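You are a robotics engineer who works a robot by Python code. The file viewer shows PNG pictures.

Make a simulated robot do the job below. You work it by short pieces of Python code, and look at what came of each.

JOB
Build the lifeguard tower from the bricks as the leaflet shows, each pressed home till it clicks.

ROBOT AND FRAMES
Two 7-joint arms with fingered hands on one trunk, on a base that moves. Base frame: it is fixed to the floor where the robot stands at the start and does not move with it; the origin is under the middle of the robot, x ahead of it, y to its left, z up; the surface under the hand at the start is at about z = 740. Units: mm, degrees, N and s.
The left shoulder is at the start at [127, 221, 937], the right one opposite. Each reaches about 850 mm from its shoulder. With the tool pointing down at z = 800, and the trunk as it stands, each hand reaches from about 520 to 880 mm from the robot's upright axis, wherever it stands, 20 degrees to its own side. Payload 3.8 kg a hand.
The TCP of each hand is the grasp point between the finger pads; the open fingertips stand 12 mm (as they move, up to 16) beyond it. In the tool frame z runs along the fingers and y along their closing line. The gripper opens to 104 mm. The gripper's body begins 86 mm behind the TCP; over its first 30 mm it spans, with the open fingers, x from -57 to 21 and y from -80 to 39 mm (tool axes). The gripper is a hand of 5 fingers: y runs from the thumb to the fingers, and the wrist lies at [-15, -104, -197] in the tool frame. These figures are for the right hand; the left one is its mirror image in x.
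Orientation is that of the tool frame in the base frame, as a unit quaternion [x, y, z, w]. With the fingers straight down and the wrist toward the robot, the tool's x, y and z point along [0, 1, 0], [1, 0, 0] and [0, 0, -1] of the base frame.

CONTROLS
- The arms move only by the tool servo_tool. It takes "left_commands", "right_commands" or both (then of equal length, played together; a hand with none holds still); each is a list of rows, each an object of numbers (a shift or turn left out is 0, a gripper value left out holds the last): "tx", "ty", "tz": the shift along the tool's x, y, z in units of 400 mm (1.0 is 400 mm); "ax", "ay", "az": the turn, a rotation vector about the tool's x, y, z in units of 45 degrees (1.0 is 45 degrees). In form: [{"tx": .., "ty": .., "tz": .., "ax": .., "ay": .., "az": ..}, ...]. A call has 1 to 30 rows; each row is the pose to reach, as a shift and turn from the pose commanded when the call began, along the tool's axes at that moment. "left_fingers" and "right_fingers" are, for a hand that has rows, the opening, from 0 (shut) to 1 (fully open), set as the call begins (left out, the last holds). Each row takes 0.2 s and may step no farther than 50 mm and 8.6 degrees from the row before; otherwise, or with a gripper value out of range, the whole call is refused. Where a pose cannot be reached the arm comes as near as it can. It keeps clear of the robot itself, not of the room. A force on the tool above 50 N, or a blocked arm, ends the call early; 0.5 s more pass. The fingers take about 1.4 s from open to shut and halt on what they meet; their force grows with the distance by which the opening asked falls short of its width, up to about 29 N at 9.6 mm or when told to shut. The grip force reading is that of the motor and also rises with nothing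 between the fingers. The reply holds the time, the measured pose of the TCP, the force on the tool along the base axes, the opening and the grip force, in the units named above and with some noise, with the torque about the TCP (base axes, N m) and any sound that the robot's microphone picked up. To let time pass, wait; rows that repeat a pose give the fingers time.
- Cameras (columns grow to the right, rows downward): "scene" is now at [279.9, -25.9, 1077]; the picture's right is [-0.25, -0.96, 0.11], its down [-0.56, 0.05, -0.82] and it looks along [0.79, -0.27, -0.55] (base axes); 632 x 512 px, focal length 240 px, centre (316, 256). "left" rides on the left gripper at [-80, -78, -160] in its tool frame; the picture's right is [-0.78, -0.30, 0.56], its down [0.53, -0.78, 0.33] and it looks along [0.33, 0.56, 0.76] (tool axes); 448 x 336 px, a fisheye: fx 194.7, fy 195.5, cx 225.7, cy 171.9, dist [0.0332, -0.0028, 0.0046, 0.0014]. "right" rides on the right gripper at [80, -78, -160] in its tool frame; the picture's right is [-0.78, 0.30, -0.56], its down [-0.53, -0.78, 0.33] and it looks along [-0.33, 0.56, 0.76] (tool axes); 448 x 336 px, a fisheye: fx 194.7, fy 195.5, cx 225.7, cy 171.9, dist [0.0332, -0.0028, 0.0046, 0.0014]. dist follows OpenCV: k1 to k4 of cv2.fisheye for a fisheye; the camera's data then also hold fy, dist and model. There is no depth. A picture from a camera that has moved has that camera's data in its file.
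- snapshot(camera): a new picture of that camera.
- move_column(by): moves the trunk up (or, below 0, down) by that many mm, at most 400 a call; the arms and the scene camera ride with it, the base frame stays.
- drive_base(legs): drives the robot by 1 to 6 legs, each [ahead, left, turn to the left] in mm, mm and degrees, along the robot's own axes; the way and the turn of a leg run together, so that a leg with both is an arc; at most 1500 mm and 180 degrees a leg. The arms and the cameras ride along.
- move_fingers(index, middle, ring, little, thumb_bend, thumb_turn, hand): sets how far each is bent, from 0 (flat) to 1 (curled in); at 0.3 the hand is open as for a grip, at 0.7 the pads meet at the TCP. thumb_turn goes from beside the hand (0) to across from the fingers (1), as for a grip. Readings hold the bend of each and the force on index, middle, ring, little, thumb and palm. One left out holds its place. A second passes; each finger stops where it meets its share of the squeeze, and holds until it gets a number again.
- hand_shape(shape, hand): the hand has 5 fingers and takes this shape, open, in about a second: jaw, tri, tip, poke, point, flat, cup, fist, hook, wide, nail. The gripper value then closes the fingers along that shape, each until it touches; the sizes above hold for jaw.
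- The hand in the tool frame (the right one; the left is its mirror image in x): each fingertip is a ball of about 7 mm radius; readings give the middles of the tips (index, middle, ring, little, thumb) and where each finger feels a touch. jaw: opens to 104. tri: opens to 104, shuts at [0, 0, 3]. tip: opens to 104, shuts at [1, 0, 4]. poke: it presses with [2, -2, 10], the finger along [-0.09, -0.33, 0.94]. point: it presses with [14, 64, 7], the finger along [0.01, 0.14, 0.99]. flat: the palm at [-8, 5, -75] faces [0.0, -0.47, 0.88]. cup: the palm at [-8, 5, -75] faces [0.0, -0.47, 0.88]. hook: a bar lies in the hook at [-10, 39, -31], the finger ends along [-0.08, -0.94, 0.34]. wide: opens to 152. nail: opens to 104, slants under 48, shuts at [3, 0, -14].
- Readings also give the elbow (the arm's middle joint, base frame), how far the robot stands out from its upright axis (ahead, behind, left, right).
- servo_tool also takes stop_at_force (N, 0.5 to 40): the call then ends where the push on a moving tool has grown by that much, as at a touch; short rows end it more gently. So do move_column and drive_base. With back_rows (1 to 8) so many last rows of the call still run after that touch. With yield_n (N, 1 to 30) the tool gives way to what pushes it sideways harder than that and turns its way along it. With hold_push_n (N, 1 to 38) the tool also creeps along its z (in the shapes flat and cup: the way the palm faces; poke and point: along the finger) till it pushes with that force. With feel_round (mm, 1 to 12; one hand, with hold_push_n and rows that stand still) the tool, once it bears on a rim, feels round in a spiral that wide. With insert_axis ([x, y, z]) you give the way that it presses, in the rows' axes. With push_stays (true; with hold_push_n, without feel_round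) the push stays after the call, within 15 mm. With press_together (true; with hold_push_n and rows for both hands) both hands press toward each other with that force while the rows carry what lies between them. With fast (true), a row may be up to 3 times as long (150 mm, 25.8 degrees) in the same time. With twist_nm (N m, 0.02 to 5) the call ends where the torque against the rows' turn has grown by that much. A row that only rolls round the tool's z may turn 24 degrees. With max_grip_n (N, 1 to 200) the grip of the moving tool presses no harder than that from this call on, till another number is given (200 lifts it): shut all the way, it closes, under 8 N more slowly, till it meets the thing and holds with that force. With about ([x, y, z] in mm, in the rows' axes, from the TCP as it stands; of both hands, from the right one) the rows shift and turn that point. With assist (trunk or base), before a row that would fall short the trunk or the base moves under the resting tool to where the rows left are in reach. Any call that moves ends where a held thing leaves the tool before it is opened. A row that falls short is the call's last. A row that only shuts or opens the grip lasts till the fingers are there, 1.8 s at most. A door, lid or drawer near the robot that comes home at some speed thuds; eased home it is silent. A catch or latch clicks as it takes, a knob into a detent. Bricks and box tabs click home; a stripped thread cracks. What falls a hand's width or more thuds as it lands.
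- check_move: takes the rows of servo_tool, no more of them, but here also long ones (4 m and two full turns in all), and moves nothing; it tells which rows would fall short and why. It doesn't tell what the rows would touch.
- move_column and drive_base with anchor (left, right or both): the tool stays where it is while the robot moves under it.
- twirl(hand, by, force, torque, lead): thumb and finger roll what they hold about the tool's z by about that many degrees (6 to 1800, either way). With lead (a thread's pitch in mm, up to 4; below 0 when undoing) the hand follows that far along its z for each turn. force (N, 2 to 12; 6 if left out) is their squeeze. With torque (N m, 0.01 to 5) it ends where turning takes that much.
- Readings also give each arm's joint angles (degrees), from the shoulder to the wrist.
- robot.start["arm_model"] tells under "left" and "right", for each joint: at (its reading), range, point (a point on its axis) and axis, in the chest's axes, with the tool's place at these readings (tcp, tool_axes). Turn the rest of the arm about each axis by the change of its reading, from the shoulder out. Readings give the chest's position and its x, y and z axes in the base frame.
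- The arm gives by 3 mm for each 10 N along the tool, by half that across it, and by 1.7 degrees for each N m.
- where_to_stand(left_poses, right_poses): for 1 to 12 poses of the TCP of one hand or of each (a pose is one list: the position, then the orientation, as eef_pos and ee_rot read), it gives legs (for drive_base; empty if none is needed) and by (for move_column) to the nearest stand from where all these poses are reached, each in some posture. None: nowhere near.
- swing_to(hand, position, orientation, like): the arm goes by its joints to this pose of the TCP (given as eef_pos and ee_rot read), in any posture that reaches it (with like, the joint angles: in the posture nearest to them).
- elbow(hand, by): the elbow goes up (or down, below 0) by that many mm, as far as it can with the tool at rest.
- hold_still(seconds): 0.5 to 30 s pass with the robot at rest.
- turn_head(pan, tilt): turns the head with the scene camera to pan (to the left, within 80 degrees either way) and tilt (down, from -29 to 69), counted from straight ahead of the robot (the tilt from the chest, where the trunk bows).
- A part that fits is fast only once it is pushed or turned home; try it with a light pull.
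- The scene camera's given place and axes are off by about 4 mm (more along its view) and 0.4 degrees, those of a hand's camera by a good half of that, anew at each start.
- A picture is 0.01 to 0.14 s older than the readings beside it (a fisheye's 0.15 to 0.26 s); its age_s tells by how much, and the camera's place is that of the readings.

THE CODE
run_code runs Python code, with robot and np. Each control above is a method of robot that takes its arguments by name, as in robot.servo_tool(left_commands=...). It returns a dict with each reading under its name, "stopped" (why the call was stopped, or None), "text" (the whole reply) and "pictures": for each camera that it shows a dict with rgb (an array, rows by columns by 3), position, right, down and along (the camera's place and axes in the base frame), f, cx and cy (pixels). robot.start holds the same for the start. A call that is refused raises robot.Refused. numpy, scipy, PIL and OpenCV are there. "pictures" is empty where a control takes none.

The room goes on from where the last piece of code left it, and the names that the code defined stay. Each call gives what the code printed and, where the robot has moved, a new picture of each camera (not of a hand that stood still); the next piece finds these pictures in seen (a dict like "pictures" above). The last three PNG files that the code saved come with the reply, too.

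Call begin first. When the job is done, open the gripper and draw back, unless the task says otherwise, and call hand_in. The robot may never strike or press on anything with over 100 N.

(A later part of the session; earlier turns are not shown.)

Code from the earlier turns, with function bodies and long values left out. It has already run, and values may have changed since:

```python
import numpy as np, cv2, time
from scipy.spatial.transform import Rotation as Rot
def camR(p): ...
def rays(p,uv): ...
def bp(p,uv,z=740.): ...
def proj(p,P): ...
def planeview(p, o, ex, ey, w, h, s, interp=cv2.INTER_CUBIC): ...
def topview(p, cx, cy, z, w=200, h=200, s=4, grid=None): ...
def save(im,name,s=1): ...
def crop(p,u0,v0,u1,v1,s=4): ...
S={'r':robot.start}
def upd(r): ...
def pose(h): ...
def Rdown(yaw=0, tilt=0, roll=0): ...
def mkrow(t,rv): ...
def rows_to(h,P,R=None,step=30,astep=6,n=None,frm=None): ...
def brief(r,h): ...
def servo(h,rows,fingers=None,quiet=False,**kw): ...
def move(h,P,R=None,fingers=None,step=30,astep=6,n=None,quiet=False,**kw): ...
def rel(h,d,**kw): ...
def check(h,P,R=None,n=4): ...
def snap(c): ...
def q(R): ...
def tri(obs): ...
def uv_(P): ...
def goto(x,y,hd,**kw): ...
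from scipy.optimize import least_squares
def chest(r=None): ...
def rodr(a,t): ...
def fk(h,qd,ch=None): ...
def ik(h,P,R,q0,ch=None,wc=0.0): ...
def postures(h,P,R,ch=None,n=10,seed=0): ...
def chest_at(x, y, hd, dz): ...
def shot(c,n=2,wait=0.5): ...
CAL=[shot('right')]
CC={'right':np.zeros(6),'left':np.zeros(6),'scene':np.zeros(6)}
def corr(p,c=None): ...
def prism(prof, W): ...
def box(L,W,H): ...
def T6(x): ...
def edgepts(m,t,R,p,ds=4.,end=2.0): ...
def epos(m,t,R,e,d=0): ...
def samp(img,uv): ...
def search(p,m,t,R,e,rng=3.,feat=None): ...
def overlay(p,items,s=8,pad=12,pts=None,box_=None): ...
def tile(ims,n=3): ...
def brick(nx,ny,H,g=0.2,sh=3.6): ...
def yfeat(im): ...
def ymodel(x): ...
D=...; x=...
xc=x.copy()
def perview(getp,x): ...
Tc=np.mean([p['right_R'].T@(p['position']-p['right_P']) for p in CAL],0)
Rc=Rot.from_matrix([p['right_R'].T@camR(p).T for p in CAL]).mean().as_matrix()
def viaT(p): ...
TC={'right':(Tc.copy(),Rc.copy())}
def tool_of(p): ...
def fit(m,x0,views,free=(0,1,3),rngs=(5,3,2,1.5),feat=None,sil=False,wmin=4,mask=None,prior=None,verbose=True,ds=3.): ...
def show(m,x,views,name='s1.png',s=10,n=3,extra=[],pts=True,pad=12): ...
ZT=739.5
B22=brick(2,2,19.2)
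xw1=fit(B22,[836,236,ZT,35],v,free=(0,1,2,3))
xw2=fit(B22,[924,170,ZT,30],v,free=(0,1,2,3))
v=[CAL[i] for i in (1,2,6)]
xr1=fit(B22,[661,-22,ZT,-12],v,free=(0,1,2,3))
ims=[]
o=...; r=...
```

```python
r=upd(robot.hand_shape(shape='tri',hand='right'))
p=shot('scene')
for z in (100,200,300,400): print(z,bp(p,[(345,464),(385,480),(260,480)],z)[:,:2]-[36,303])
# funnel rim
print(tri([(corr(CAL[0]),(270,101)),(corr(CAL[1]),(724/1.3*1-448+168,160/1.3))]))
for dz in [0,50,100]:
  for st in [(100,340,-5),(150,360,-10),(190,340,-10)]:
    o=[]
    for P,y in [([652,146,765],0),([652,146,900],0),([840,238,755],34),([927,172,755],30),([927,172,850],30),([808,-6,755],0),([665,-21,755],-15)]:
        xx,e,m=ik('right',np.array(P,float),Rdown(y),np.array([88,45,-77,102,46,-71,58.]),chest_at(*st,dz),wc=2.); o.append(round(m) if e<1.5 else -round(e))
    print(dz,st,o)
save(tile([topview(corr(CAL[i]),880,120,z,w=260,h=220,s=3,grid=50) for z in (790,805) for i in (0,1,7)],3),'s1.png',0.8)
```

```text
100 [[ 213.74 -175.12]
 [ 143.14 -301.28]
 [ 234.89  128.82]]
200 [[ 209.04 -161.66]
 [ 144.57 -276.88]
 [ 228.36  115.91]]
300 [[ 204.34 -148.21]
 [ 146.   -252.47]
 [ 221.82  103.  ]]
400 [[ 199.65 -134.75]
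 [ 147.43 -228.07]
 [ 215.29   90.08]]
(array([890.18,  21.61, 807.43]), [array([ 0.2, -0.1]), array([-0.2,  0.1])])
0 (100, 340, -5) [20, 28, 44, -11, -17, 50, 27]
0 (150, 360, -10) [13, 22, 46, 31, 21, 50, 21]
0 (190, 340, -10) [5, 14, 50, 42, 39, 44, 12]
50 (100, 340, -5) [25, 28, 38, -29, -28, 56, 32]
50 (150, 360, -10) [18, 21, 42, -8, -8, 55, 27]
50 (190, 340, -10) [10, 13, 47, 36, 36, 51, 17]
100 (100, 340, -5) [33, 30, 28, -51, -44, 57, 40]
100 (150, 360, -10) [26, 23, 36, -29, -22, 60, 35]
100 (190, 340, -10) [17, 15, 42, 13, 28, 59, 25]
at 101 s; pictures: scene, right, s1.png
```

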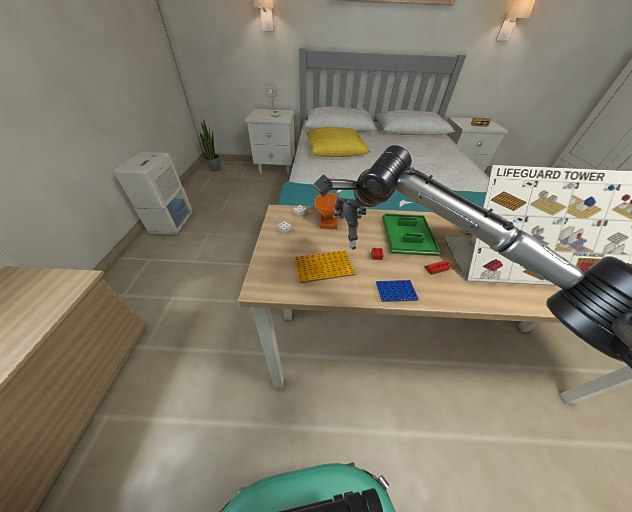

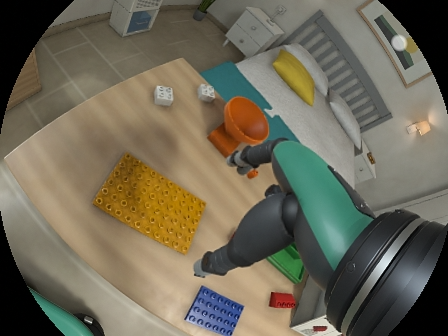

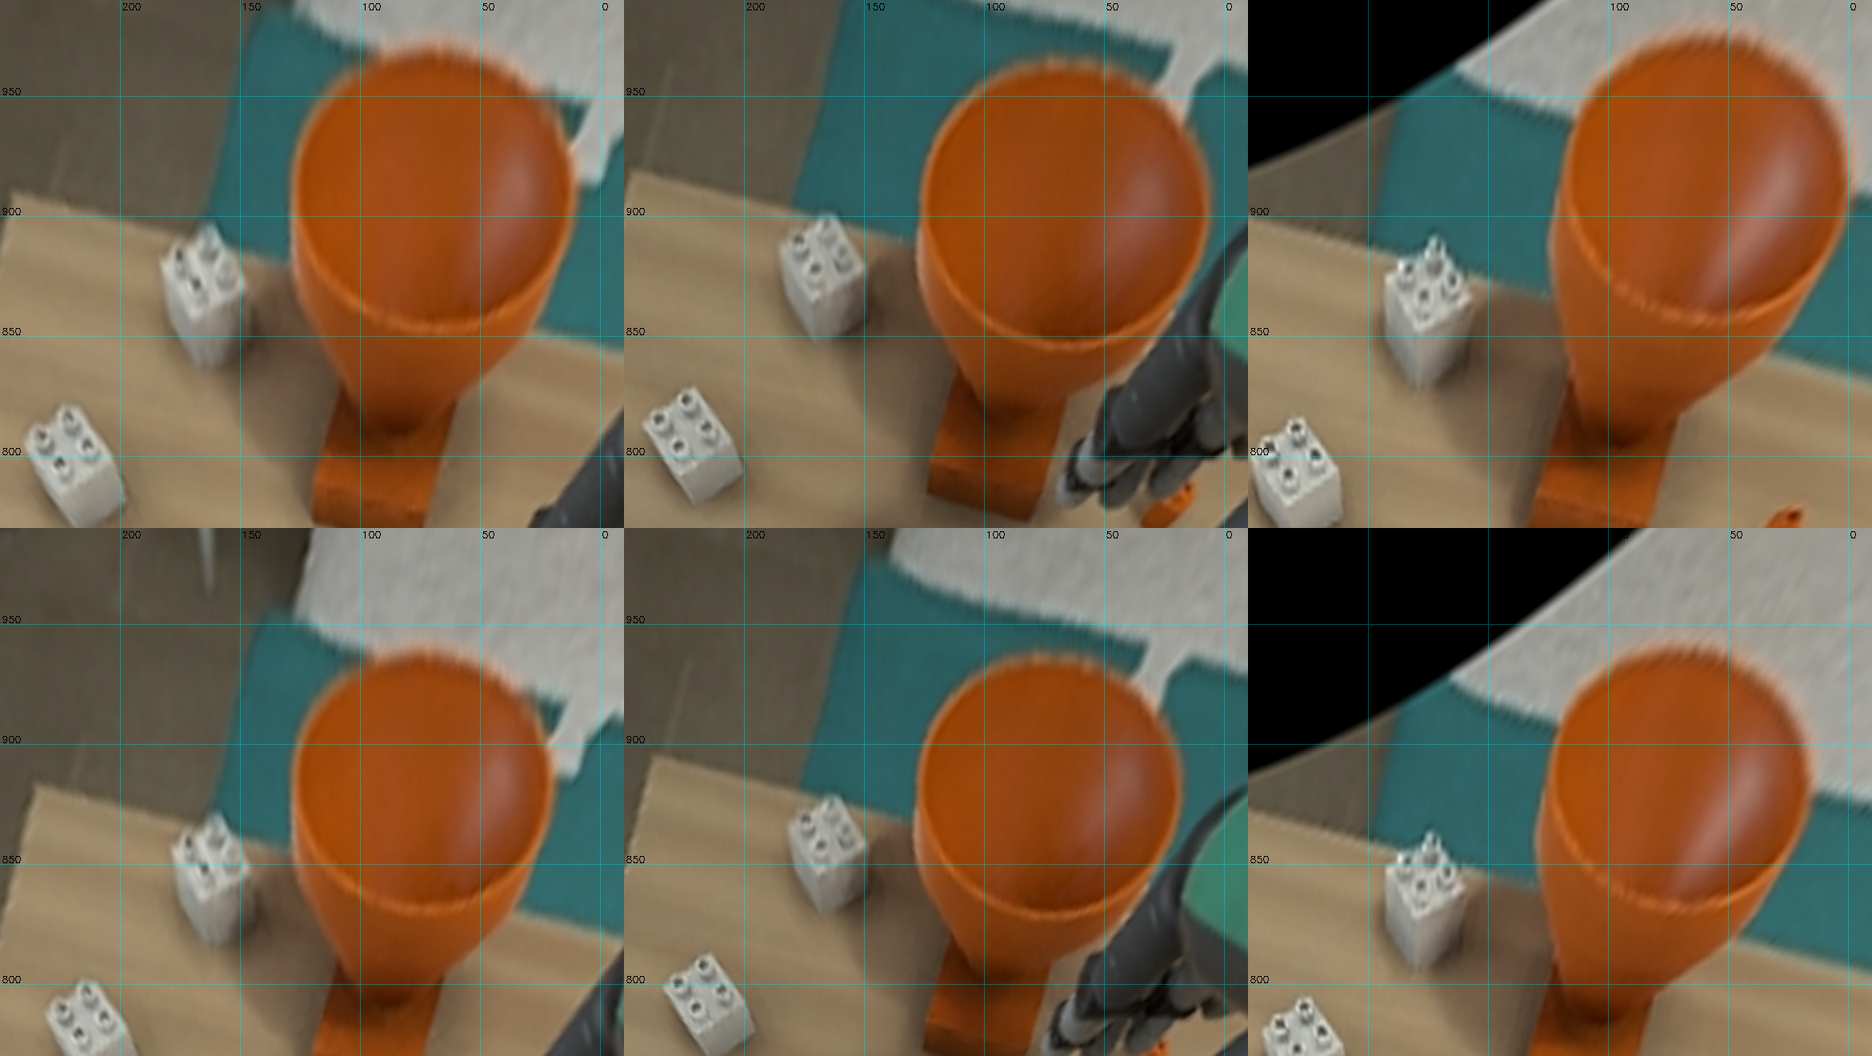

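```python
def cpose(h):
    p=robot.snapshot(camera=h)['pictures'][h]; p['cam']=h; return tool_of(p)
def pmove(h,P,R=None,tol=0.35,it=3,step=30,**kw):
    # precise move, with the camera's pose data as the tool reading
    for i in range(it):
        f=cpose(h); R=f[1] if R is None else R
        e=np.linalg.norm(np.array(P)-f[0]); a=np.degrees(np.linalg.norm(Rot.from_matrix(f[1].T@R).as_rotvec()))
        if e<tol and a<0.25: break
        rows=rows_to(h,P,R,step=step,frm=f); r=servo(h,rows[:29]+rows[:29][-1:],quiet=True,**kw); kw.pop('fingers',None)
        if r['stopped'] or 'out of reach' in r['text']: brief(r,h); return r
    f=cpose(h); print('pmove',h,f[0],'err',f[0]-np.array(P),'ang',np.degrees(Rot.from_matrix(f[1]@R.T).as_rotvec()),'F',S['r'][h+'_contact_force'])
    return S['r']
r=move('right',[640,130,1000],Rdown(0))
r=upd(robot.move_column(by=-100));brief(r,'right')
r=goto(170,350,-10)
print(check('right',[840,238,830],Rdown(34)))
r=pmove('right',[840,238,830],Rdown(34),fingers=0.55)
r=upd(robot.turn_head(pan=0,tilt=20))
pa=shot('right')
xw1b=fit(B22,xw1,[pa],free=(0,1,3));show(B22,xw1b,[pa],pad=40,n=1)
print(S['r']['right_joint angles'])
```

```text
t=102.7 right P [ 640.   128.8 1000. ] yaw -0.2 z [-0.01 -0.   -1.  ] F [0.3, 1.0, -0.1] M [-0.02, 0.01, 0.01] gap 98.2 gf 0.1 | stop: None | ["right joints allow a turn about the tool's z of: [110.0, -110.0]"]
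t=104.5 right P [639.9 128.9 904.2] yaw -0.2 z [-0.  0. -1.] F [0.7, 0.7, -0.3] M [-0.01, 0.01, 0.02] gap 98.2 gf 0.1 | stop: None | []
drive None [166.0, 352.1, -9.5] []
every row is in reach
right fingertips at the last pose, as now bent (base frame): [[884.0, 276.0, 827.0], [893.0, 263.0, 826.0], [848.0, 212.0, 886.0], [853.0, 202.0, 892.0], [791.0, 203.0, 828.0]]
pmove right [838.29 239.48 828.81] err [-1.71  1.48 -1.19] ang [-0.21  0.37 -0.19] F [-0.1, 0.5, -0.4]
fit [838.99 239.53 739.89  35.83   0.     0.  ] n 66 med 0.21
[82.9, 11.2, -41.6, 73.4, 50.2, -81.2, -3.1]
at 112 s; pictures: scene, right, left, s1.png
```

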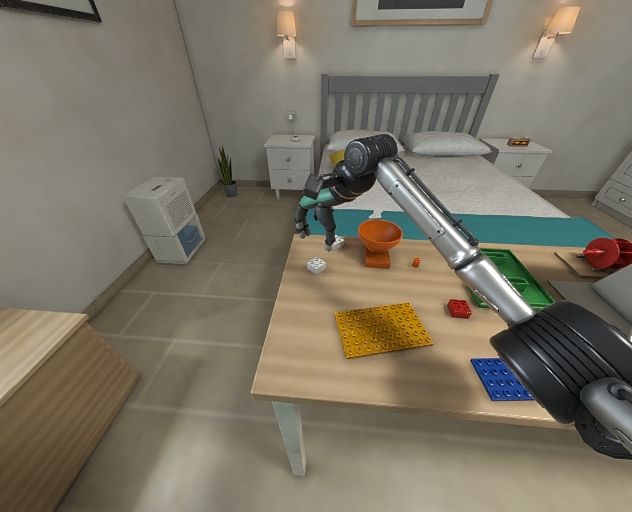

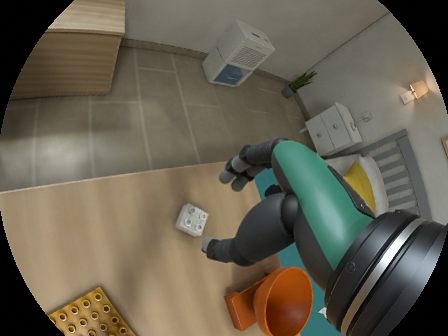

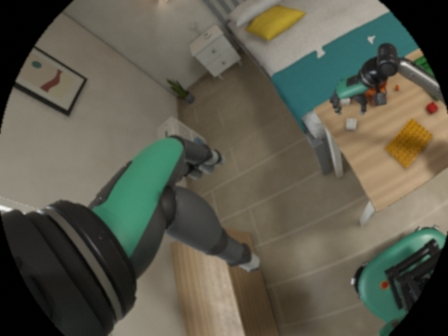

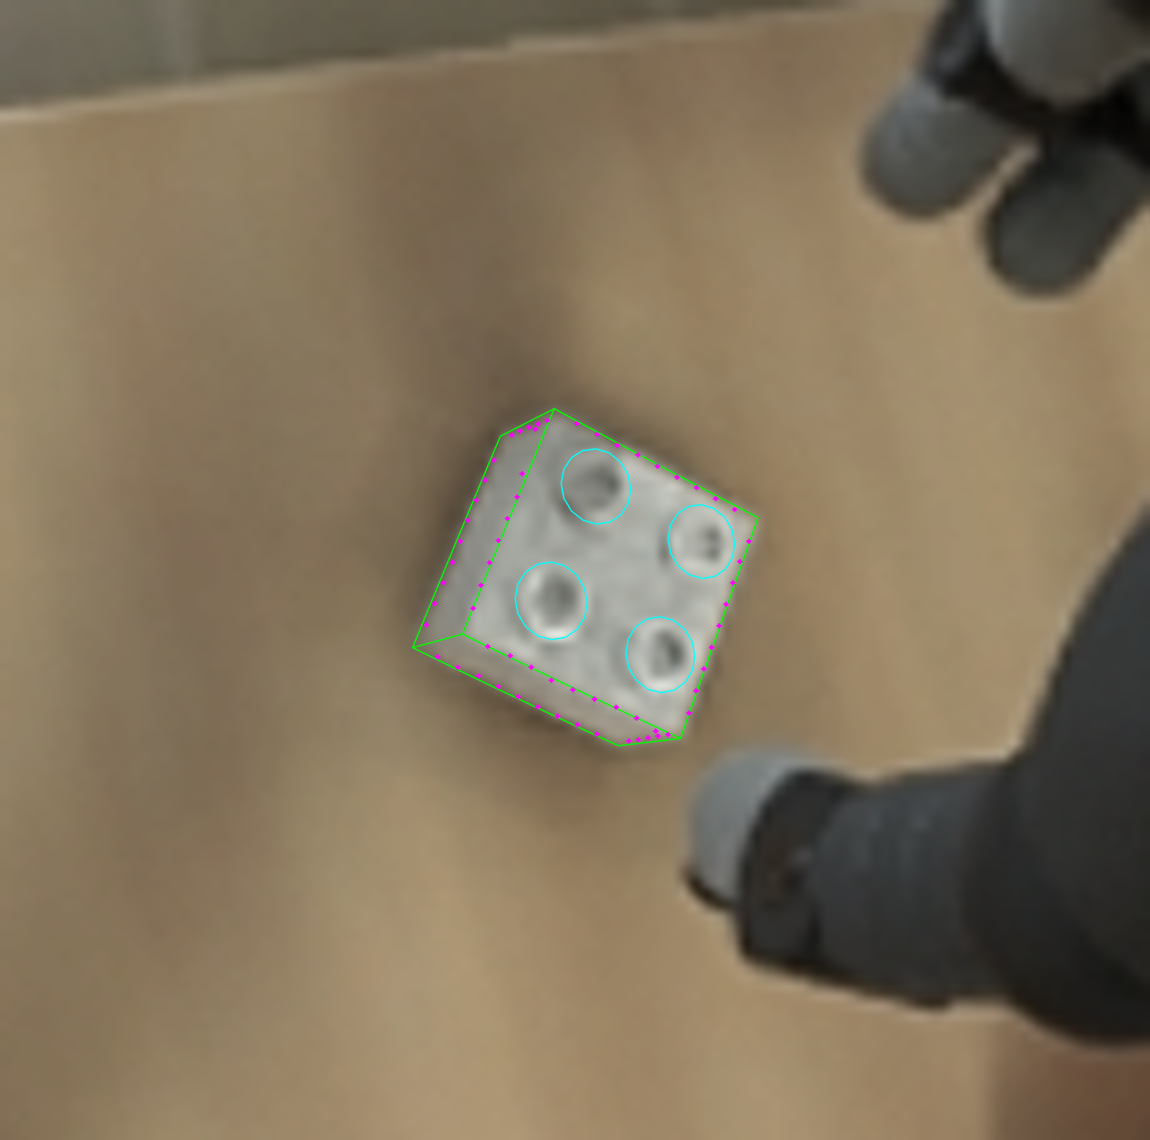

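```python
print(S['r']['right_elbow'])
r=upd(robot.elbow(hand='right',by=60));print(r['right_elbow'],r['right_joint angles'])
f0=cpose('right');print(f0[0])
prev=f0[0]
for d in [(0,0,0),(1,0,0),(1,0,0),(1,0,0),(-1,0,0),(-1,0,0),(-1,0,0),(0,1,0),(0,1,0),(0,-1,0),(0,-1,0),(0,0,-1),(0,0,-1),(0,0,-1),(0,0,1),(0,0,1),(0,0,1)]:
    rows=rows_to('right',f0[0]+np.array(d),f0[1],frm=f0,n=1)
    r=servo('right',rows*2,quiet=True); a=cpose('right')[0]; upd(robot.hold_still(seconds=0.5)); b=cpose('right')[0]
    print(d,a-prev,b-prev,'| tot',b-f0[0],'| tcp-cam',pose('right')[0]-b,S['r']['right_joint angles']);prev=b
```

```text
[492.3, 34.1, 893.2]
[492.5, -3.3, 948.4] [96.1, 20.6, -64.8, 73.5, 69.1, -69.2, 4.3]
[838.26 239.6  828.41]
(0, 0, 0) [ 0.13 -0.2   0.39] [ 0.12 -0.2   0.28] | tot [ 0.12 -0.2   0.28] | tcp-cam [ 0.33 -0.9  -0.39] [96.0, 20.6, -64.6, 73.5, 69.0, -69.2, 4.3]
(1, 0, 0) [ 0.73 -2.19 -0.3 ] [ 0.76 -2.18 -0.11] | tot [ 0.88 -2.37  0.17] | tcp-cam [3.27 0.08 0.52] [96.0, 20.4, -64.6, 73.0, 69.0, -69.1, 4.0]
(1, 0, 0) [ 0.38 -0.16 -0.51] [ 0.46 -0.12 -0.62] | tot [ 1.34 -2.49 -0.45] | tcp-cam [3.2  0.1  0.44] [95.9, 20.4, -64.6, 72.9, 69.0, -69.0, 3.9]
(1, 0, 0) [2.64 0.13 0.65] [2.54 0.36 0.92] | tot [ 3.88 -2.13  0.46] | tcp-cam [ 0.36  0.33 -0.97] [96.1, 20.1, -64.6, 72.4, 69.1, -69.0, 3.7]
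(-1, 0, 0) [0. 0. 0.] [-0.01  0.   -0.  ] | tot [ 3.88 -2.13  0.46] | tcp-cam [ 0.37  0.23 -0.97] [96.1, 20.2, -64.6, 72.4, 69.1, -69.0, 3.7]
(-1, 0, 0) [-2.29  0.86 -0.04] [-2.24  0.51 -0.34] | tot [ 1.64 -1.62  0.12] | tcp-cam [ 0.31  0.02 -0.23] [95.9, 20.4, -64.6, 73.0, 68.9, -69.1, 4.0]
(-1, 0, 0) [-1.37 -0.23 -1.06] [-1.43 -0.23 -1.2 ] | tot [ 0.2  -1.84 -1.09] | tcp-cam [ 1.94  0.65 -1.22] [95.8, 20.5, -64.6, 73.3, 68.9, -69.0, 4.2]
(0, 1, 0) [ 1.83  2.1  -0.15] [ 1.76  2.18 -0.02] | tot [ 1.96  0.34 -1.11] | tcp-cam [-1.52 -1.14  0.5 ] [95.9, 20.3, -64.6, 73.1, 68.9, -69.1, 4.2]
(0, 1, 0) [-0.   0.  -0.1] [-0.01  0.   -0.1 ] | tot [ 1.95  0.34 -1.22] | tcp-cam [-1.51 -1.14  0.6 ] [95.9, 20.3, -64.6, 73.1, 68.9, -69.1, 4.2]
(0, -1, 0) [0. 0. 0.] [0. 0. 0.] | tot [ 1.95  0.34 -1.22] | tcp-cam [-1.51 -1.14  0.6 ] [95.9, 20.3, -64.6, 73.1, 68.9, -69.1, 4.2]
(0, -1, 0) [ 0.01 -2.49 -0.26] [ 0.03 -2.38 -0.25] | tot [ 1.98 -2.04 -1.47] | tcp-cam [0.46 0.24 0.06] [95.8, 20.5, -64.6, 73.2, 68.9, -69.0, 4.1]
(0, 0, -1) [0.  0.1 0.1] [ 0. -0.  0.] | tot [ 1.98 -2.04 -1.47] | tcp-cam [0.36 0.25 0.05] [95.8, 20.5, -64.6, 73.2, 68.9, -69.0, 4.1]
(0, 0, -1) [-0.19 -0.14 -0.02] [-0.21 -0.01 -0.04] | tot [ 1.77 -2.05 -1.5 ] | tcp-cam [-0.12  1.05 -1.11] [95.7, 20.5, -64.6, 73.4, 68.8, -69.0, 4.2]
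(0, 0, -1) [ 0.27  1.61 -1.32] [ 0.19  1.56 -1.22] | tot [ 1.95 -0.49 -2.73] | tcp-cam [0.99 1.29 0.02] [95.7, 20.3, -64.7, 73.2, 68.7, -68.9, 4.2]
(0, 0, 1) [-0.22  0.7   0.56] [-0.15  0.58  0.54] | tot [ 1.81  0.09 -2.19] | tcp-cam [-0.36 -0.89 -0.43] [95.7, 20.4, -64.6, 73.4, 68.7, -69.0, 4.3]
(0, 0, 1) [ 0.55 -3.2   1.19] [ 0.57 -3.24  1.31] | tot [ 2.37 -3.15 -0.87] | tcp-cam [-1.63  2.25 -0.84] [95.7, 20.5, -64.6, 73.4, 68.8, -69.1, 4.2]
(0, 0, 1) [-2.69  2.5   0.09] [-2.73  2.39  0.07] | tot [-0.36 -0.77 -0.8 ] | tcp-cam [ 1.   -0.23 -0.21] [95.8, 20.5, -64.5, 73.5, 68.8, -69.2, 4.3]
at 131 s; pictures: scene
```

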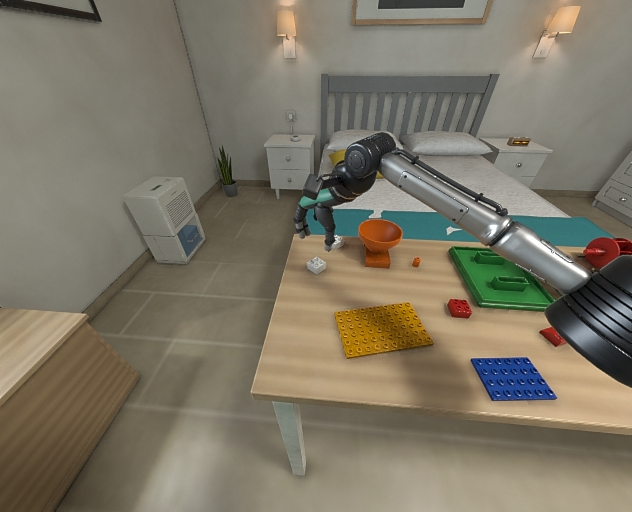

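```python
def imshift(p,q_,c,z,w=60):
    a=cv2.cvtColor(topview(corr(p),c[0],c[1],z,w,w,4),cv2.COLOR_RGB2GRAY).astype(np.float32);b=cv2.cvtColor(topview(corr(q_),c[0],c[1],z,w,w,4),cv2.COLOR_RGB2GRAY).astype(np.float32)
    W=np.eye(2,3,dtype=np.float32);cc,W=cv2.findTransformECC(a,b,W,cv2.MOTION_TRANSLATION,(3,60,1e-6),None,5)
    return np.array([-W[1,2]/4,-W[0,2]/4])
p0=shot('right',n=1);f0=tool_of(p0);tot=np.zeros(3);T0=pose('right')[0]
for d in [(1,0,0),(1,0,0),(1,0,0),(1,0,0),(1,0,0),(0,1,0),(0,1,0),(0,1,0),(0,1,0),(-3,0,0),(0,-3,0),(0,0,-3),(0,0,-3),(0,0,-3),(0,0,-3),(0,0,-3)]:
    rows=rows_to('right',f0[0]+np.array(d),f0[1],frm=f0,n=1);tot+=d
    r=servo('right',rows*2,quiet=True); p=shot('right',n=1); f=tool_of(p)
    sh=imshift(p0,p,(839,239),757,44)
    print(tot,'cam-cmd',f[0]-f0[0]-tot,'rot',np.degrees(Rot.from_matrix(f[1]@f0[1].T).as_rotvec()),'apparent shift',sh,'tcp-cmd',pose('right')[0]-T0-tot)
```

```text
[1. 0. 0.] cam-cmd [1.59 0.59 0.89] rot [ 0.04  0.1  -0.07] apparent shift [ 1.05 -0.2 ] tcp-cmd [0.4 0.9 0.9]
[2. 0. 0.] cam-cmd [ 2.3  -0.78 -0.1 ] rot [ 0.11  0.03 -0.04] apparent shift [ 1.57 -0.96] tcp-cmd [ 0.9  0.8 -0.1]
[3. 0. 0.] cam-cmd [ 0.73 -0.29  1.81] rot [ 0.07  0.08 -0.1 ] apparent shift [ 0.77 -0.68] tcp-cmd [1.4 1.2 0.8]
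[4. 0. 0.] cam-cmd [ 0.67  0.88 -0.3 ] rot [-0.02  0.   -0.04] apparent shift [0.79 0.52] tcp-cmd [0.7 1.2 0.3]
[5. 0. 0.] cam-cmd [ 2.04 -0.52  0.83] rot [0.04 0.03 0.03] apparent shift [ 1.72 -0.81] tcp-cmd [ 0.4 -0.3  2.5]
[5. 1. 0.] cam-cmd [0.   0.91 2.57] rot [ 0.1   0.1  -0.04] apparent shift [-0.12  0.56] tcp-cmd [0.3 0.5 1.4]
[5. 2. 0.] cam-cmd [2.2  0.04 0.44] rot [-0.05  0.1  -0.07] apparent shift [ 1.41 -0.47] tcp-cmd [ 1.1 -0.5 -1. ]
[5. 3. 0.] cam-cmd [ 0.83 -0.01  0.62] rot [ 0.05  0.09 -0.08] apparent shift [ 0.22 -0.61] tcp-cmd [0.6 1.3 0.1]
[5. 4. 0.] cam-cmd [ 0.81 -1.01  0.61] rot [ 0.05  0.09 -0.08] apparent shift [ 0.24 -0.59] tcp-cmd [0.6 0.3 0. ]
[2. 4. 0.] cam-cmd [ 1.79  0.59 -0.14] rot [-0.    0.02 -0.11] apparent shift [0.91 0.68] tcp-cmd [1.1 0.1 0.5]
[2. 1. 0.] cam-cmd [ 1.83 -0.14  0.46] rot [ 0.15  0.04 -0.14] apparent shift [ 1.13 -0.08] tcp-cmd [ 0.7 -0.5  1.5]
[ 2.  1. -3.] cam-cmd [ 0.6  -0.21  1.38] rot [ 0.07  0.05 -0.16] apparent shift [ 0.79 -0.43] tcp-cmd [0.9 0.  0.5]
[ 2.  1. -6.] cam-cmd [ 0.89  0.37 -0.11] rot [ 0.08  0.09 -0.13] apparent shift [ 1.24 -0.92] tcp-cmd [-0.7  2.  -0.7]
[ 2.  1. -9.] cam-cmd [ 1.1  -0.3   0.88] rot [-0.01  0.07 -0.04] apparent shift [ 1.51 -0.75] tcp-cmd [0.5 0.8 0.5]
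[  2.   1. -12.] cam-cmd [ 0.09 -1.19  0.15] rot [ 0.02  0.07 -0.03] apparent shift [ 0.18 -1.58] tcp-cmd [0.3 0.3 1.3]
[  2.   1. -15.] cam-cmd [ 0.9  -0.69  0.68] rot [ 0.04  0.11 -0.  ] apparent shift [ 0.58 -0.99] tcp-cmd [0.3 0.  1.1]
at 149 s; pictures: scene, right
```

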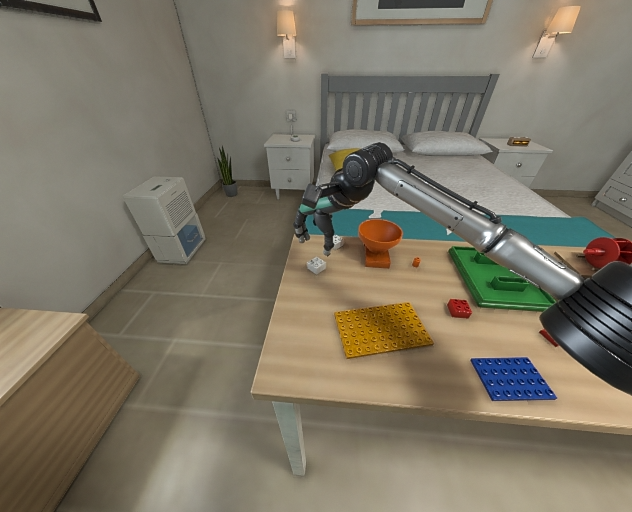

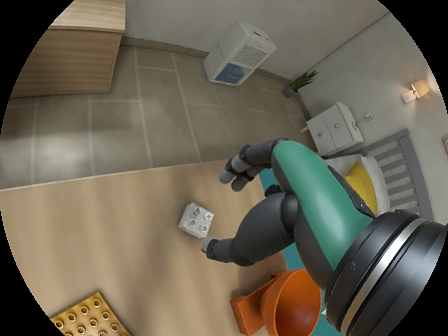

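```python
CMD={}
def resync(h,n=1):
    # estimate the commanded pose from the readings (tool free of load)
    a=pose(h); Ps=[a[0]]; Rs=[a[1]]
    if h in TC: b=cpose(h); Ps.append(b[0]); Rs.append(b[1])
    CMD[h]=(np.mean(Ps,0),Rot.from_matrix(Rs).mean().as_matrix()); OFF[h]=[]
OFF={'right':[],'left':[]}
def go(h,P=None,R=None,d=None,fingers=None,step=30,astep=6,n=None,quiet=False,hold=1,**kw):
    P0,R0=CMD[h]; R=R0 if R is None else R; P=P0.copy() if P is None else np.array(P,float)
    if d is not None: P=P+np.array(d,float)
    rows=rows_to(h,P,R,step,astep,n,frm=CMD[h])
    if len(rows)+hold>30:
        mid=(P0+P)/2; Rm=R0@Rot.from_rotvec(Rot.from_matrix(R0.T@R).as_rotvec()/2).as_matrix()
        r=go(h,mid,Rm,fingers=fingers,step=step,astep=astep,quiet=True,hold=0,**kw)
        if r['stopped'] or 'out of reach' in r['text']: return r
        return go(h,P,R,step=step,astep=astep,quiet=quiet,hold=hold,**kw)
    r=servo(h,rows+rows[-1:]*hold,fingers,quiet=True,**kw)
    bad=bool(r['stopped']) or 'out of reach' in r['text'] or 'hold_push_n' in kw
    if bad: resync(h)
    else:
        CMD[h]=(P,R); OFF[h].append(pose(h)[0]-P)
    if bad or not quiet: brief(r,h)
    return r
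def retrim(h):
    if len(OFF[h])>=2:
        o=np.mean(OFF[h],0)*len(OFF[h])/(len(OFF[h])+2.); CMD[h]=(CMD[h][0]+o,CMD[h][1]); OFF[h]=[x-o for x in OFF[h]]; return o
resync('right')
r=go('right',[770,245,790],Rdown(20),fingers=0.35)
r=go('right',[770,245,770]);r=go('right',[770,245,760]);print(retrim('right'))
for i in range(14):
    r=go('right',d=[0,0,-1],quiet=True,hold=2); F=r['right_contact_force']
    print(CMD['right'][0],pose('right')[0],F,r['right_finger forces'],[t[2] for t in r['right_fingertips']])
    if F[2]>5: break
ZTOUCH=CMD['right'][0][2]
r=go('right',d=[0,0,40])
```

```text
t=149.9 right P [770.1 245.  786.6] yaw 20.0 z [ 0.  0. -1.] F [-0.5, -0.4, 0.1] M [-0.01, 0.03, 0.0] gap 34.5 gf 0.1 | stop: None | ["right joints allow a turn about the tool's z of: [140.0, -110.0]"]
t=150.8 right P [770.3 245.5 768.3] yaw 20.0 z [ 0.  0. -1.] F [-0.1, -0.5, 0.4] M [0.0, 0.0, 0.01] gap 36.2 gf 0.1 | stop: None | ["right joints allow a turn about the tool's z of: [140.0, -110.0]"]
t=151.4 right P [768.3 246.2 759.5] yaw 20.1 z [ 0.01  0.   -1.  ] F [-0.3, -0.7, 0.9] M [-0.04, 0.03, 0.01] gap 36.2 gf 0.1 | stop: None | ["right joints allow a turn about the tool's z of: [140.0, -110.0]"]
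[-0.26  0.34 -1.12]
[769.74 245.34 757.88] [769.5 245.9 759.3] [-0.6, 1.1, 0.2] [0.0, 0.0, 0.1, 0.1, 0.0, 0.0] [4.1, 3.9, -54.8, -62.0, 2.8]
[769.74 245.34 756.88] [768.3 244.4 757.1] [0.7, 0.6, 0.0] [0.0, 0.0, 0.0, 0.0, 0.0, 0.1] [4.1, 3.9, -54.8, -62.0, 2.8]
[769.74 245.34 755.88] [768.6 244.3 756.6] [-0.2, 0.3, 0.2] [0.1, 0.0, 0.0, 0.0, 0.1, 0.0] [4.1, 3.9, -54.8, -62.0, 2.8]
[769.74 245.34 754.88] [772.  244.5 755.5] [-0.2, -0.3, 0.1] [0.0, 0.0, 0.1, 0.1, 0.0, 0.0] [4.1, 3.9, -54.8, -62.0, 2.8]
[769.74 245.34 753.88] [770.2 245.6 753.7] [0.3, -0.4, -0.1] [0.1, 0.1, 0.1, 0.0, 0.0, 0.0] [4.1, 3.9, -54.8, -62.0, 2.8]
[769.74 245.34 752.88] [770.  247.3 753.7] [1.0, 0.3, 0.5] [0.0, 0.0, 0.0, 0.0, 0.0, 0.0] [4.1, 3.9, -54.8, -62.0, 2.8]
[769.74 245.34 751.88] [771.6 246.7 753.3] [0.3, 0.1, 1.7] [0.1, 0.0, 0.0, 0.1, 1.1, 0.1] [4.1, 3.9, -54.8, -62.0, 2.8]
[769.74 245.34 750.88] [769.7 245.2 752. ] [0.8, 0.3, 3.5] [0.0, 0.1, 0.1, 0.1, 2.7, 0.1] [4.1, 3.9, -54.8, -62.0, 3.1]
[769.74 245.34 749.88] [771.  245.1 753.1] [0.3, -0.2, 5.5] [0.0, 0.0, 0.0, 0.1, 4.8, 0.0] [4.1, 3.9, -54.8, -62.0, 3.0]
t=159.0 right P [772.5 246.7 788.4] yaw 20.1 z [ 0.01  0.   -1.  ] F [0.3, 0.0, -0.6] M [0.0, -0.01, 0.02] gap 36.1 gf 0.1 | stop: None | ["right joints allow a turn about the tool's z of: [140.0, -110.0]"]
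at 159 s; pictures: scene, right
```

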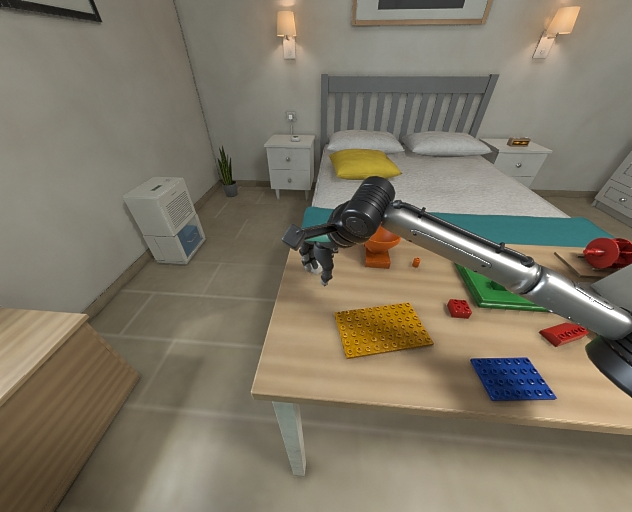

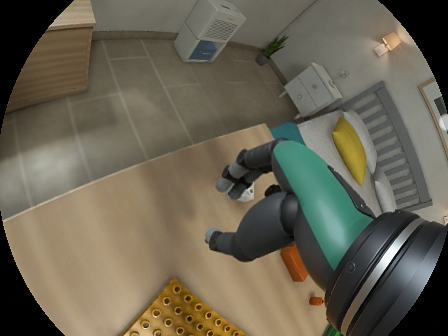

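```python
r=go('right',[839.5,239,800],Rdown(35),fingers=0.52)
def look(m,x0,h='right',free=(0,1,3),**kw):
    p=shot(h); Pt,Rt=tool_of(p); x=fit(m,x0,[p],free=free,**kw)
    dn=CMD[h][0]-Pt   # noise of this picture's pose against the commanded pose
    return p,x,dn
pa,x,dn=look(B22,[839.5,239,739.5,35]);print(dn, x[:3]+dn)
show(B22,x,[pa],pad=30,n=1,name='s1.png')
r=go('right',[x[0]+dn[0],x[1]+dn[1],780],Rdown(x[3]))
r=go('right',d=[0,0,-21],step=8)
pb,x,dn=look(B22,x,rngs=(2,1.5));print(dn, x[:3]+dn,CMD['right'][0])
show(B22,x,[pb],pad=30,n=1,name='s2.png')
```

```text
t=160.4 right P [840.8 240.  800.3] yaw 34.8 z [ 0.    0.01 -1.  ] F [0.6, 0.5, -0.5] M [-0.01, 0.02, 0.0] gap 52.2 gf 0.1 | stop: None | ["right joints allow a turn about the tool's z of: [110.0, -50.0]"]
fit [840.54 237.7  739.5   35.38   0.     0.  ] n 67 med 0.24
[-1.51 -1.94  1.95] [839.03 235.76 741.45]
t=161.6 right P [840.9 237.  779.8] yaw 35.4 z [ 0.  0. -1.] F [0.2, 0.1, -0.4] M [-0.01, 0.01, 0.01] gap 52.2 gf 0.1 | stop: None | ["right joints allow a turn about the tool's z of: [110.0, -50.0]"]
t=162.7 right P [838.1 237.9 758.8] yaw 35.4 z [ 0.  0. -1.] F [-0.5, -0.5, -0.9] M [-0.02, 0.03, -0.02] gap 52.2 gf 0.0 | stop: None | ["right joints allow a turn about the tool's z of: [110.0, -50.0]"]
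fit [839.15 237.8  739.5   35.84   0.     0.  ] n 69 med 0.24
[ 2.22 -1.75  0.73] [841.37 236.05 740.23] [839.03 235.76 759.  ]
at 163 s; pictures: scene, right, s1.png, s2.png
```

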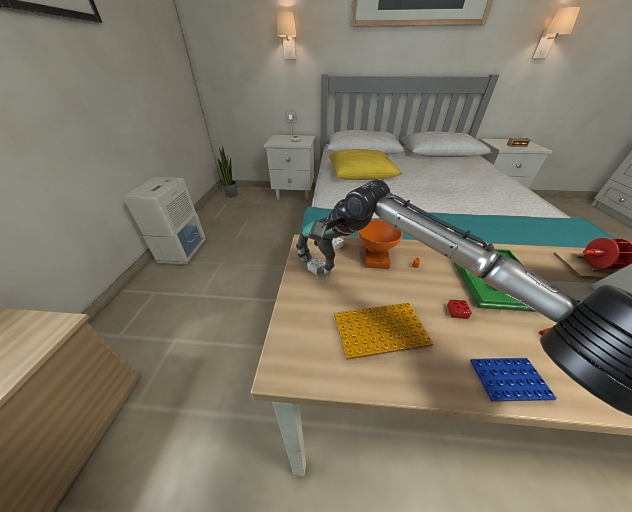

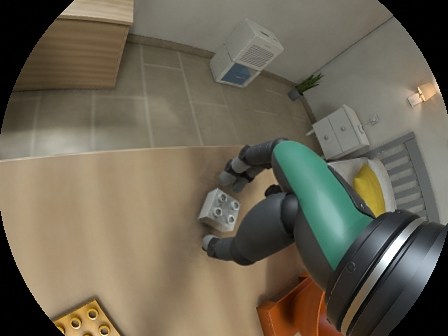

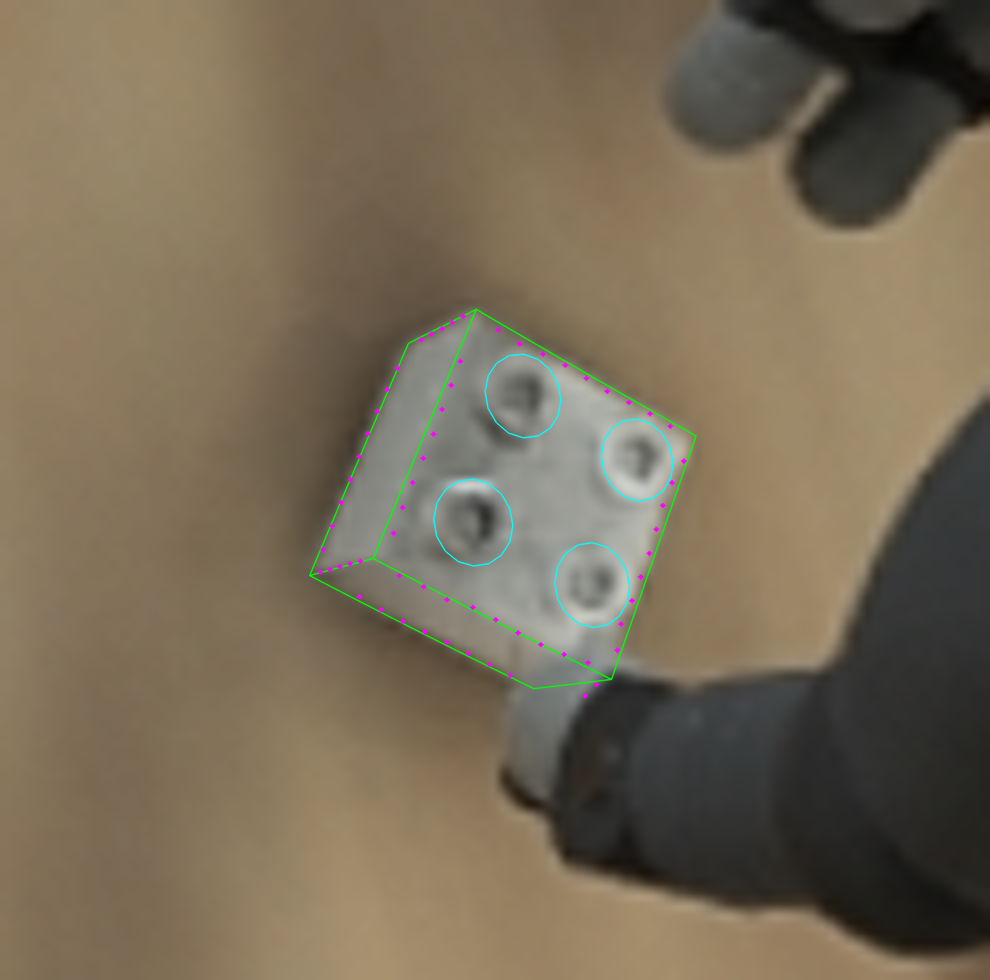

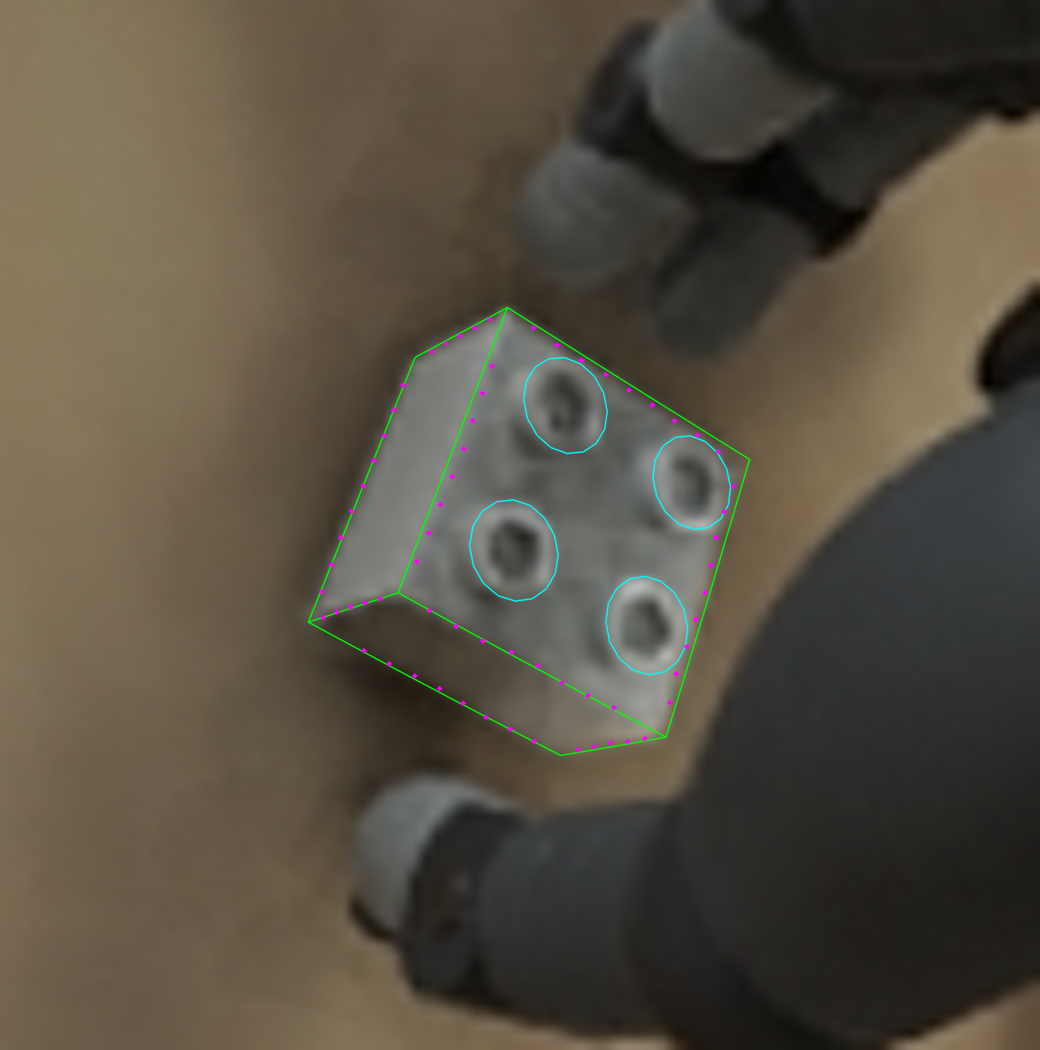

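```python
def dshot(h='right',**kw):
    p=shot(h,**kw); Pt,Rt=tool_of(p); p['dn']=CMD[h][0]-Pt; p['position']=p['position']+p['dn']; return p
def look(m,x0,h='right',free=(0,1,3),**kw):
    p=dshot(h); x=fit(m,x0,[p],free=free,**kw); return p,x
def tipsov(p,h='right',s=8,box_=(180,150,290,280),items=[]):
    im=overlay(p,items or [(B22,np.array([0,0,0.]),np.eye(3))],s=s,box_=box_); Pt,Rt=tool_of(p); pc=corr(p)
    for t in p[h+'_tips']:
        X=Pt+Rt@t; uv=proj(pc,X)[0]; rad=7.5/np.linalg.norm(X-pc['position'])*195
        c=(uv-box_[:2]+.5)*s-.5; cv2.circle(im,(int(c[0]),int(c[1])),int(rad*s),(255,255,0),1,cv2.LINE_AA)
    return im
pb,x=look(B22,x,rngs=(3,2,1.5));print(pb['dn'])
r=go('right',[x[0],x[1],759],Rdown(x[3]))
pb,x=look(B22,x,rngs=(2,1.5))
r=go('right',fingers=0.0,max_grip_n=18,hold=3);print(r['right_fingertips'],r['right_finger forces'])
pc_,x2=look(B22,x,rngs=(2,1.5))
save(tile([tipsov(pb,items=[(B22,*T6(x))]),tipsov(pc_,items=[(B22,*T6(x2))])],2),'s1.png')
print(r['text'])
```

```text
fit [841.38 235.95 739.5   35.57   0.     0.  ] n 70 med 0.22
[ 2.2  -1.75  0.62]
t=164.3 right P [842.9 236.1 760.1] yaw 35.4 z [ 0.  0. -1.] F [0.5, 0.5, -0.2] M [0.0, 0.01, -0.01] gap 52.2 gf 0.1 | stop: None | ["right joints allow a turn about the tool's z of: [110.0, -50.0]"]
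fit [840.18 236.61 739.5   35.51   0.     0.  ] n 71 med 0.23
t=166.9 right P [842.7 236.1 760. ] yaw 35.4 z [ 0.    0.01 -1.  ] F [0.3, 1.0, 0.0] M [0.04, 0.0, -0.02] gap 25.1 gf 17.6 | stop: None | ["right joints allow a turn about the tool's z of: [110.0, -50.0]"]
[[7.8, 20.1, 3.9], [-8.7, 20.4, 4.2], [-24.8, -6.2, -61.4], [-35.8, -6.3, -66.9], [-0.7, -20.7, 3.3]] [8.9, 8.7, 0.1, 0.0, 17.7, 0.0]
fit [841.34 237.06 739.5   34.32   0.     0.  ] n 64 med 0.20
t: 166.9
left_eef_pos: [659.1, 585.1, 1203.9]
left_ee_rot: [0.764, 0.646, 0.0, 0.003]
left_contact_force: [0.6, 0.4, -1.1]
left_mean force: [0.12, -0.03, 0.01]
left_moment: [0.01, -0.03, 0.02]
left_finger_gap: 103.8
left_grip_force: 0.0
left_shape: jaw
left_bend: [0.3, 0.3, 0.3, 0.3, 0.3, 0.97]
left_finger forces: [0.1, 0.0, 0.0, 0.0, 0.0, 0.0]
left_fingertips: [[-6.9, 58.1, 3.1], [10.9, 59.1, 3.1], [27.5, 60.2, 0.4], [42.8, 57.2, -19.1], [0.5, -58.5, 3.1]]
left_joint angles: [153.9, 60.1, -71.1, 90.8, 94.8, -115.3, 32.5]
left_elbow: [457.3, 771.9, 1127.6]
right_eef_pos: [842.7, 236.1, 760.0]
right_ee_rot: [0.459, 0.889, 0.003, -0.001]
right_contact_force: [0.3, 1.0, 0.0]
right_mean force: [0.18, 0.1, 0.13]
right_moment: [0.04, 0.0, -0.02]
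right_finger_gap: 25.1
right_grip_force: 17.6
right_shape: tri
right_bend: [0.6, 0.6, 1.0, 1.0, 0.6, 1.0]
right_finger forces: [8.9, 8.7, 0.1, 0.0, 17.7, 0.0]
right_fingertips: [[7.8, 20.1, 3.9], [-8.7, 20.4, 4.2], [-24.8, -6.2, -61.4], [-35.8, -6.3, -66.9], [-0.7, -20.7, 3.3]]
right_touch: [[8.8, 16.6, 4.3], [-9.4, 16.5, 3.9], -, -, [0.6, -15.9, 3.3]]
right_joint angles: [89.8, 21.2, -67.1, 72.0, 67.9, -61.3, 0.6]
right_elbow: [484.9, -4.0, 916.8]
right joints allow a turn about the tool's z of: [110.0, -50.0]
trunk travel left (down, up): [-99.0, 357.0]
robot x, y, heading: [166.0, 352.0, -9.5]
stands out: [744.0, 361.0, 531.0, 380.0]
chest position: [231.7, 342.1, 1013.8]
chest axes: [[0.9322, -0.1574, -0.3259], [0.1665, 0.986, -0.0001], [0.3214, -0.0542, 0.9454]]
head pan, tilt: [0.0, 20.0]
at 167 s; pictures: scene, right, s1.png
```

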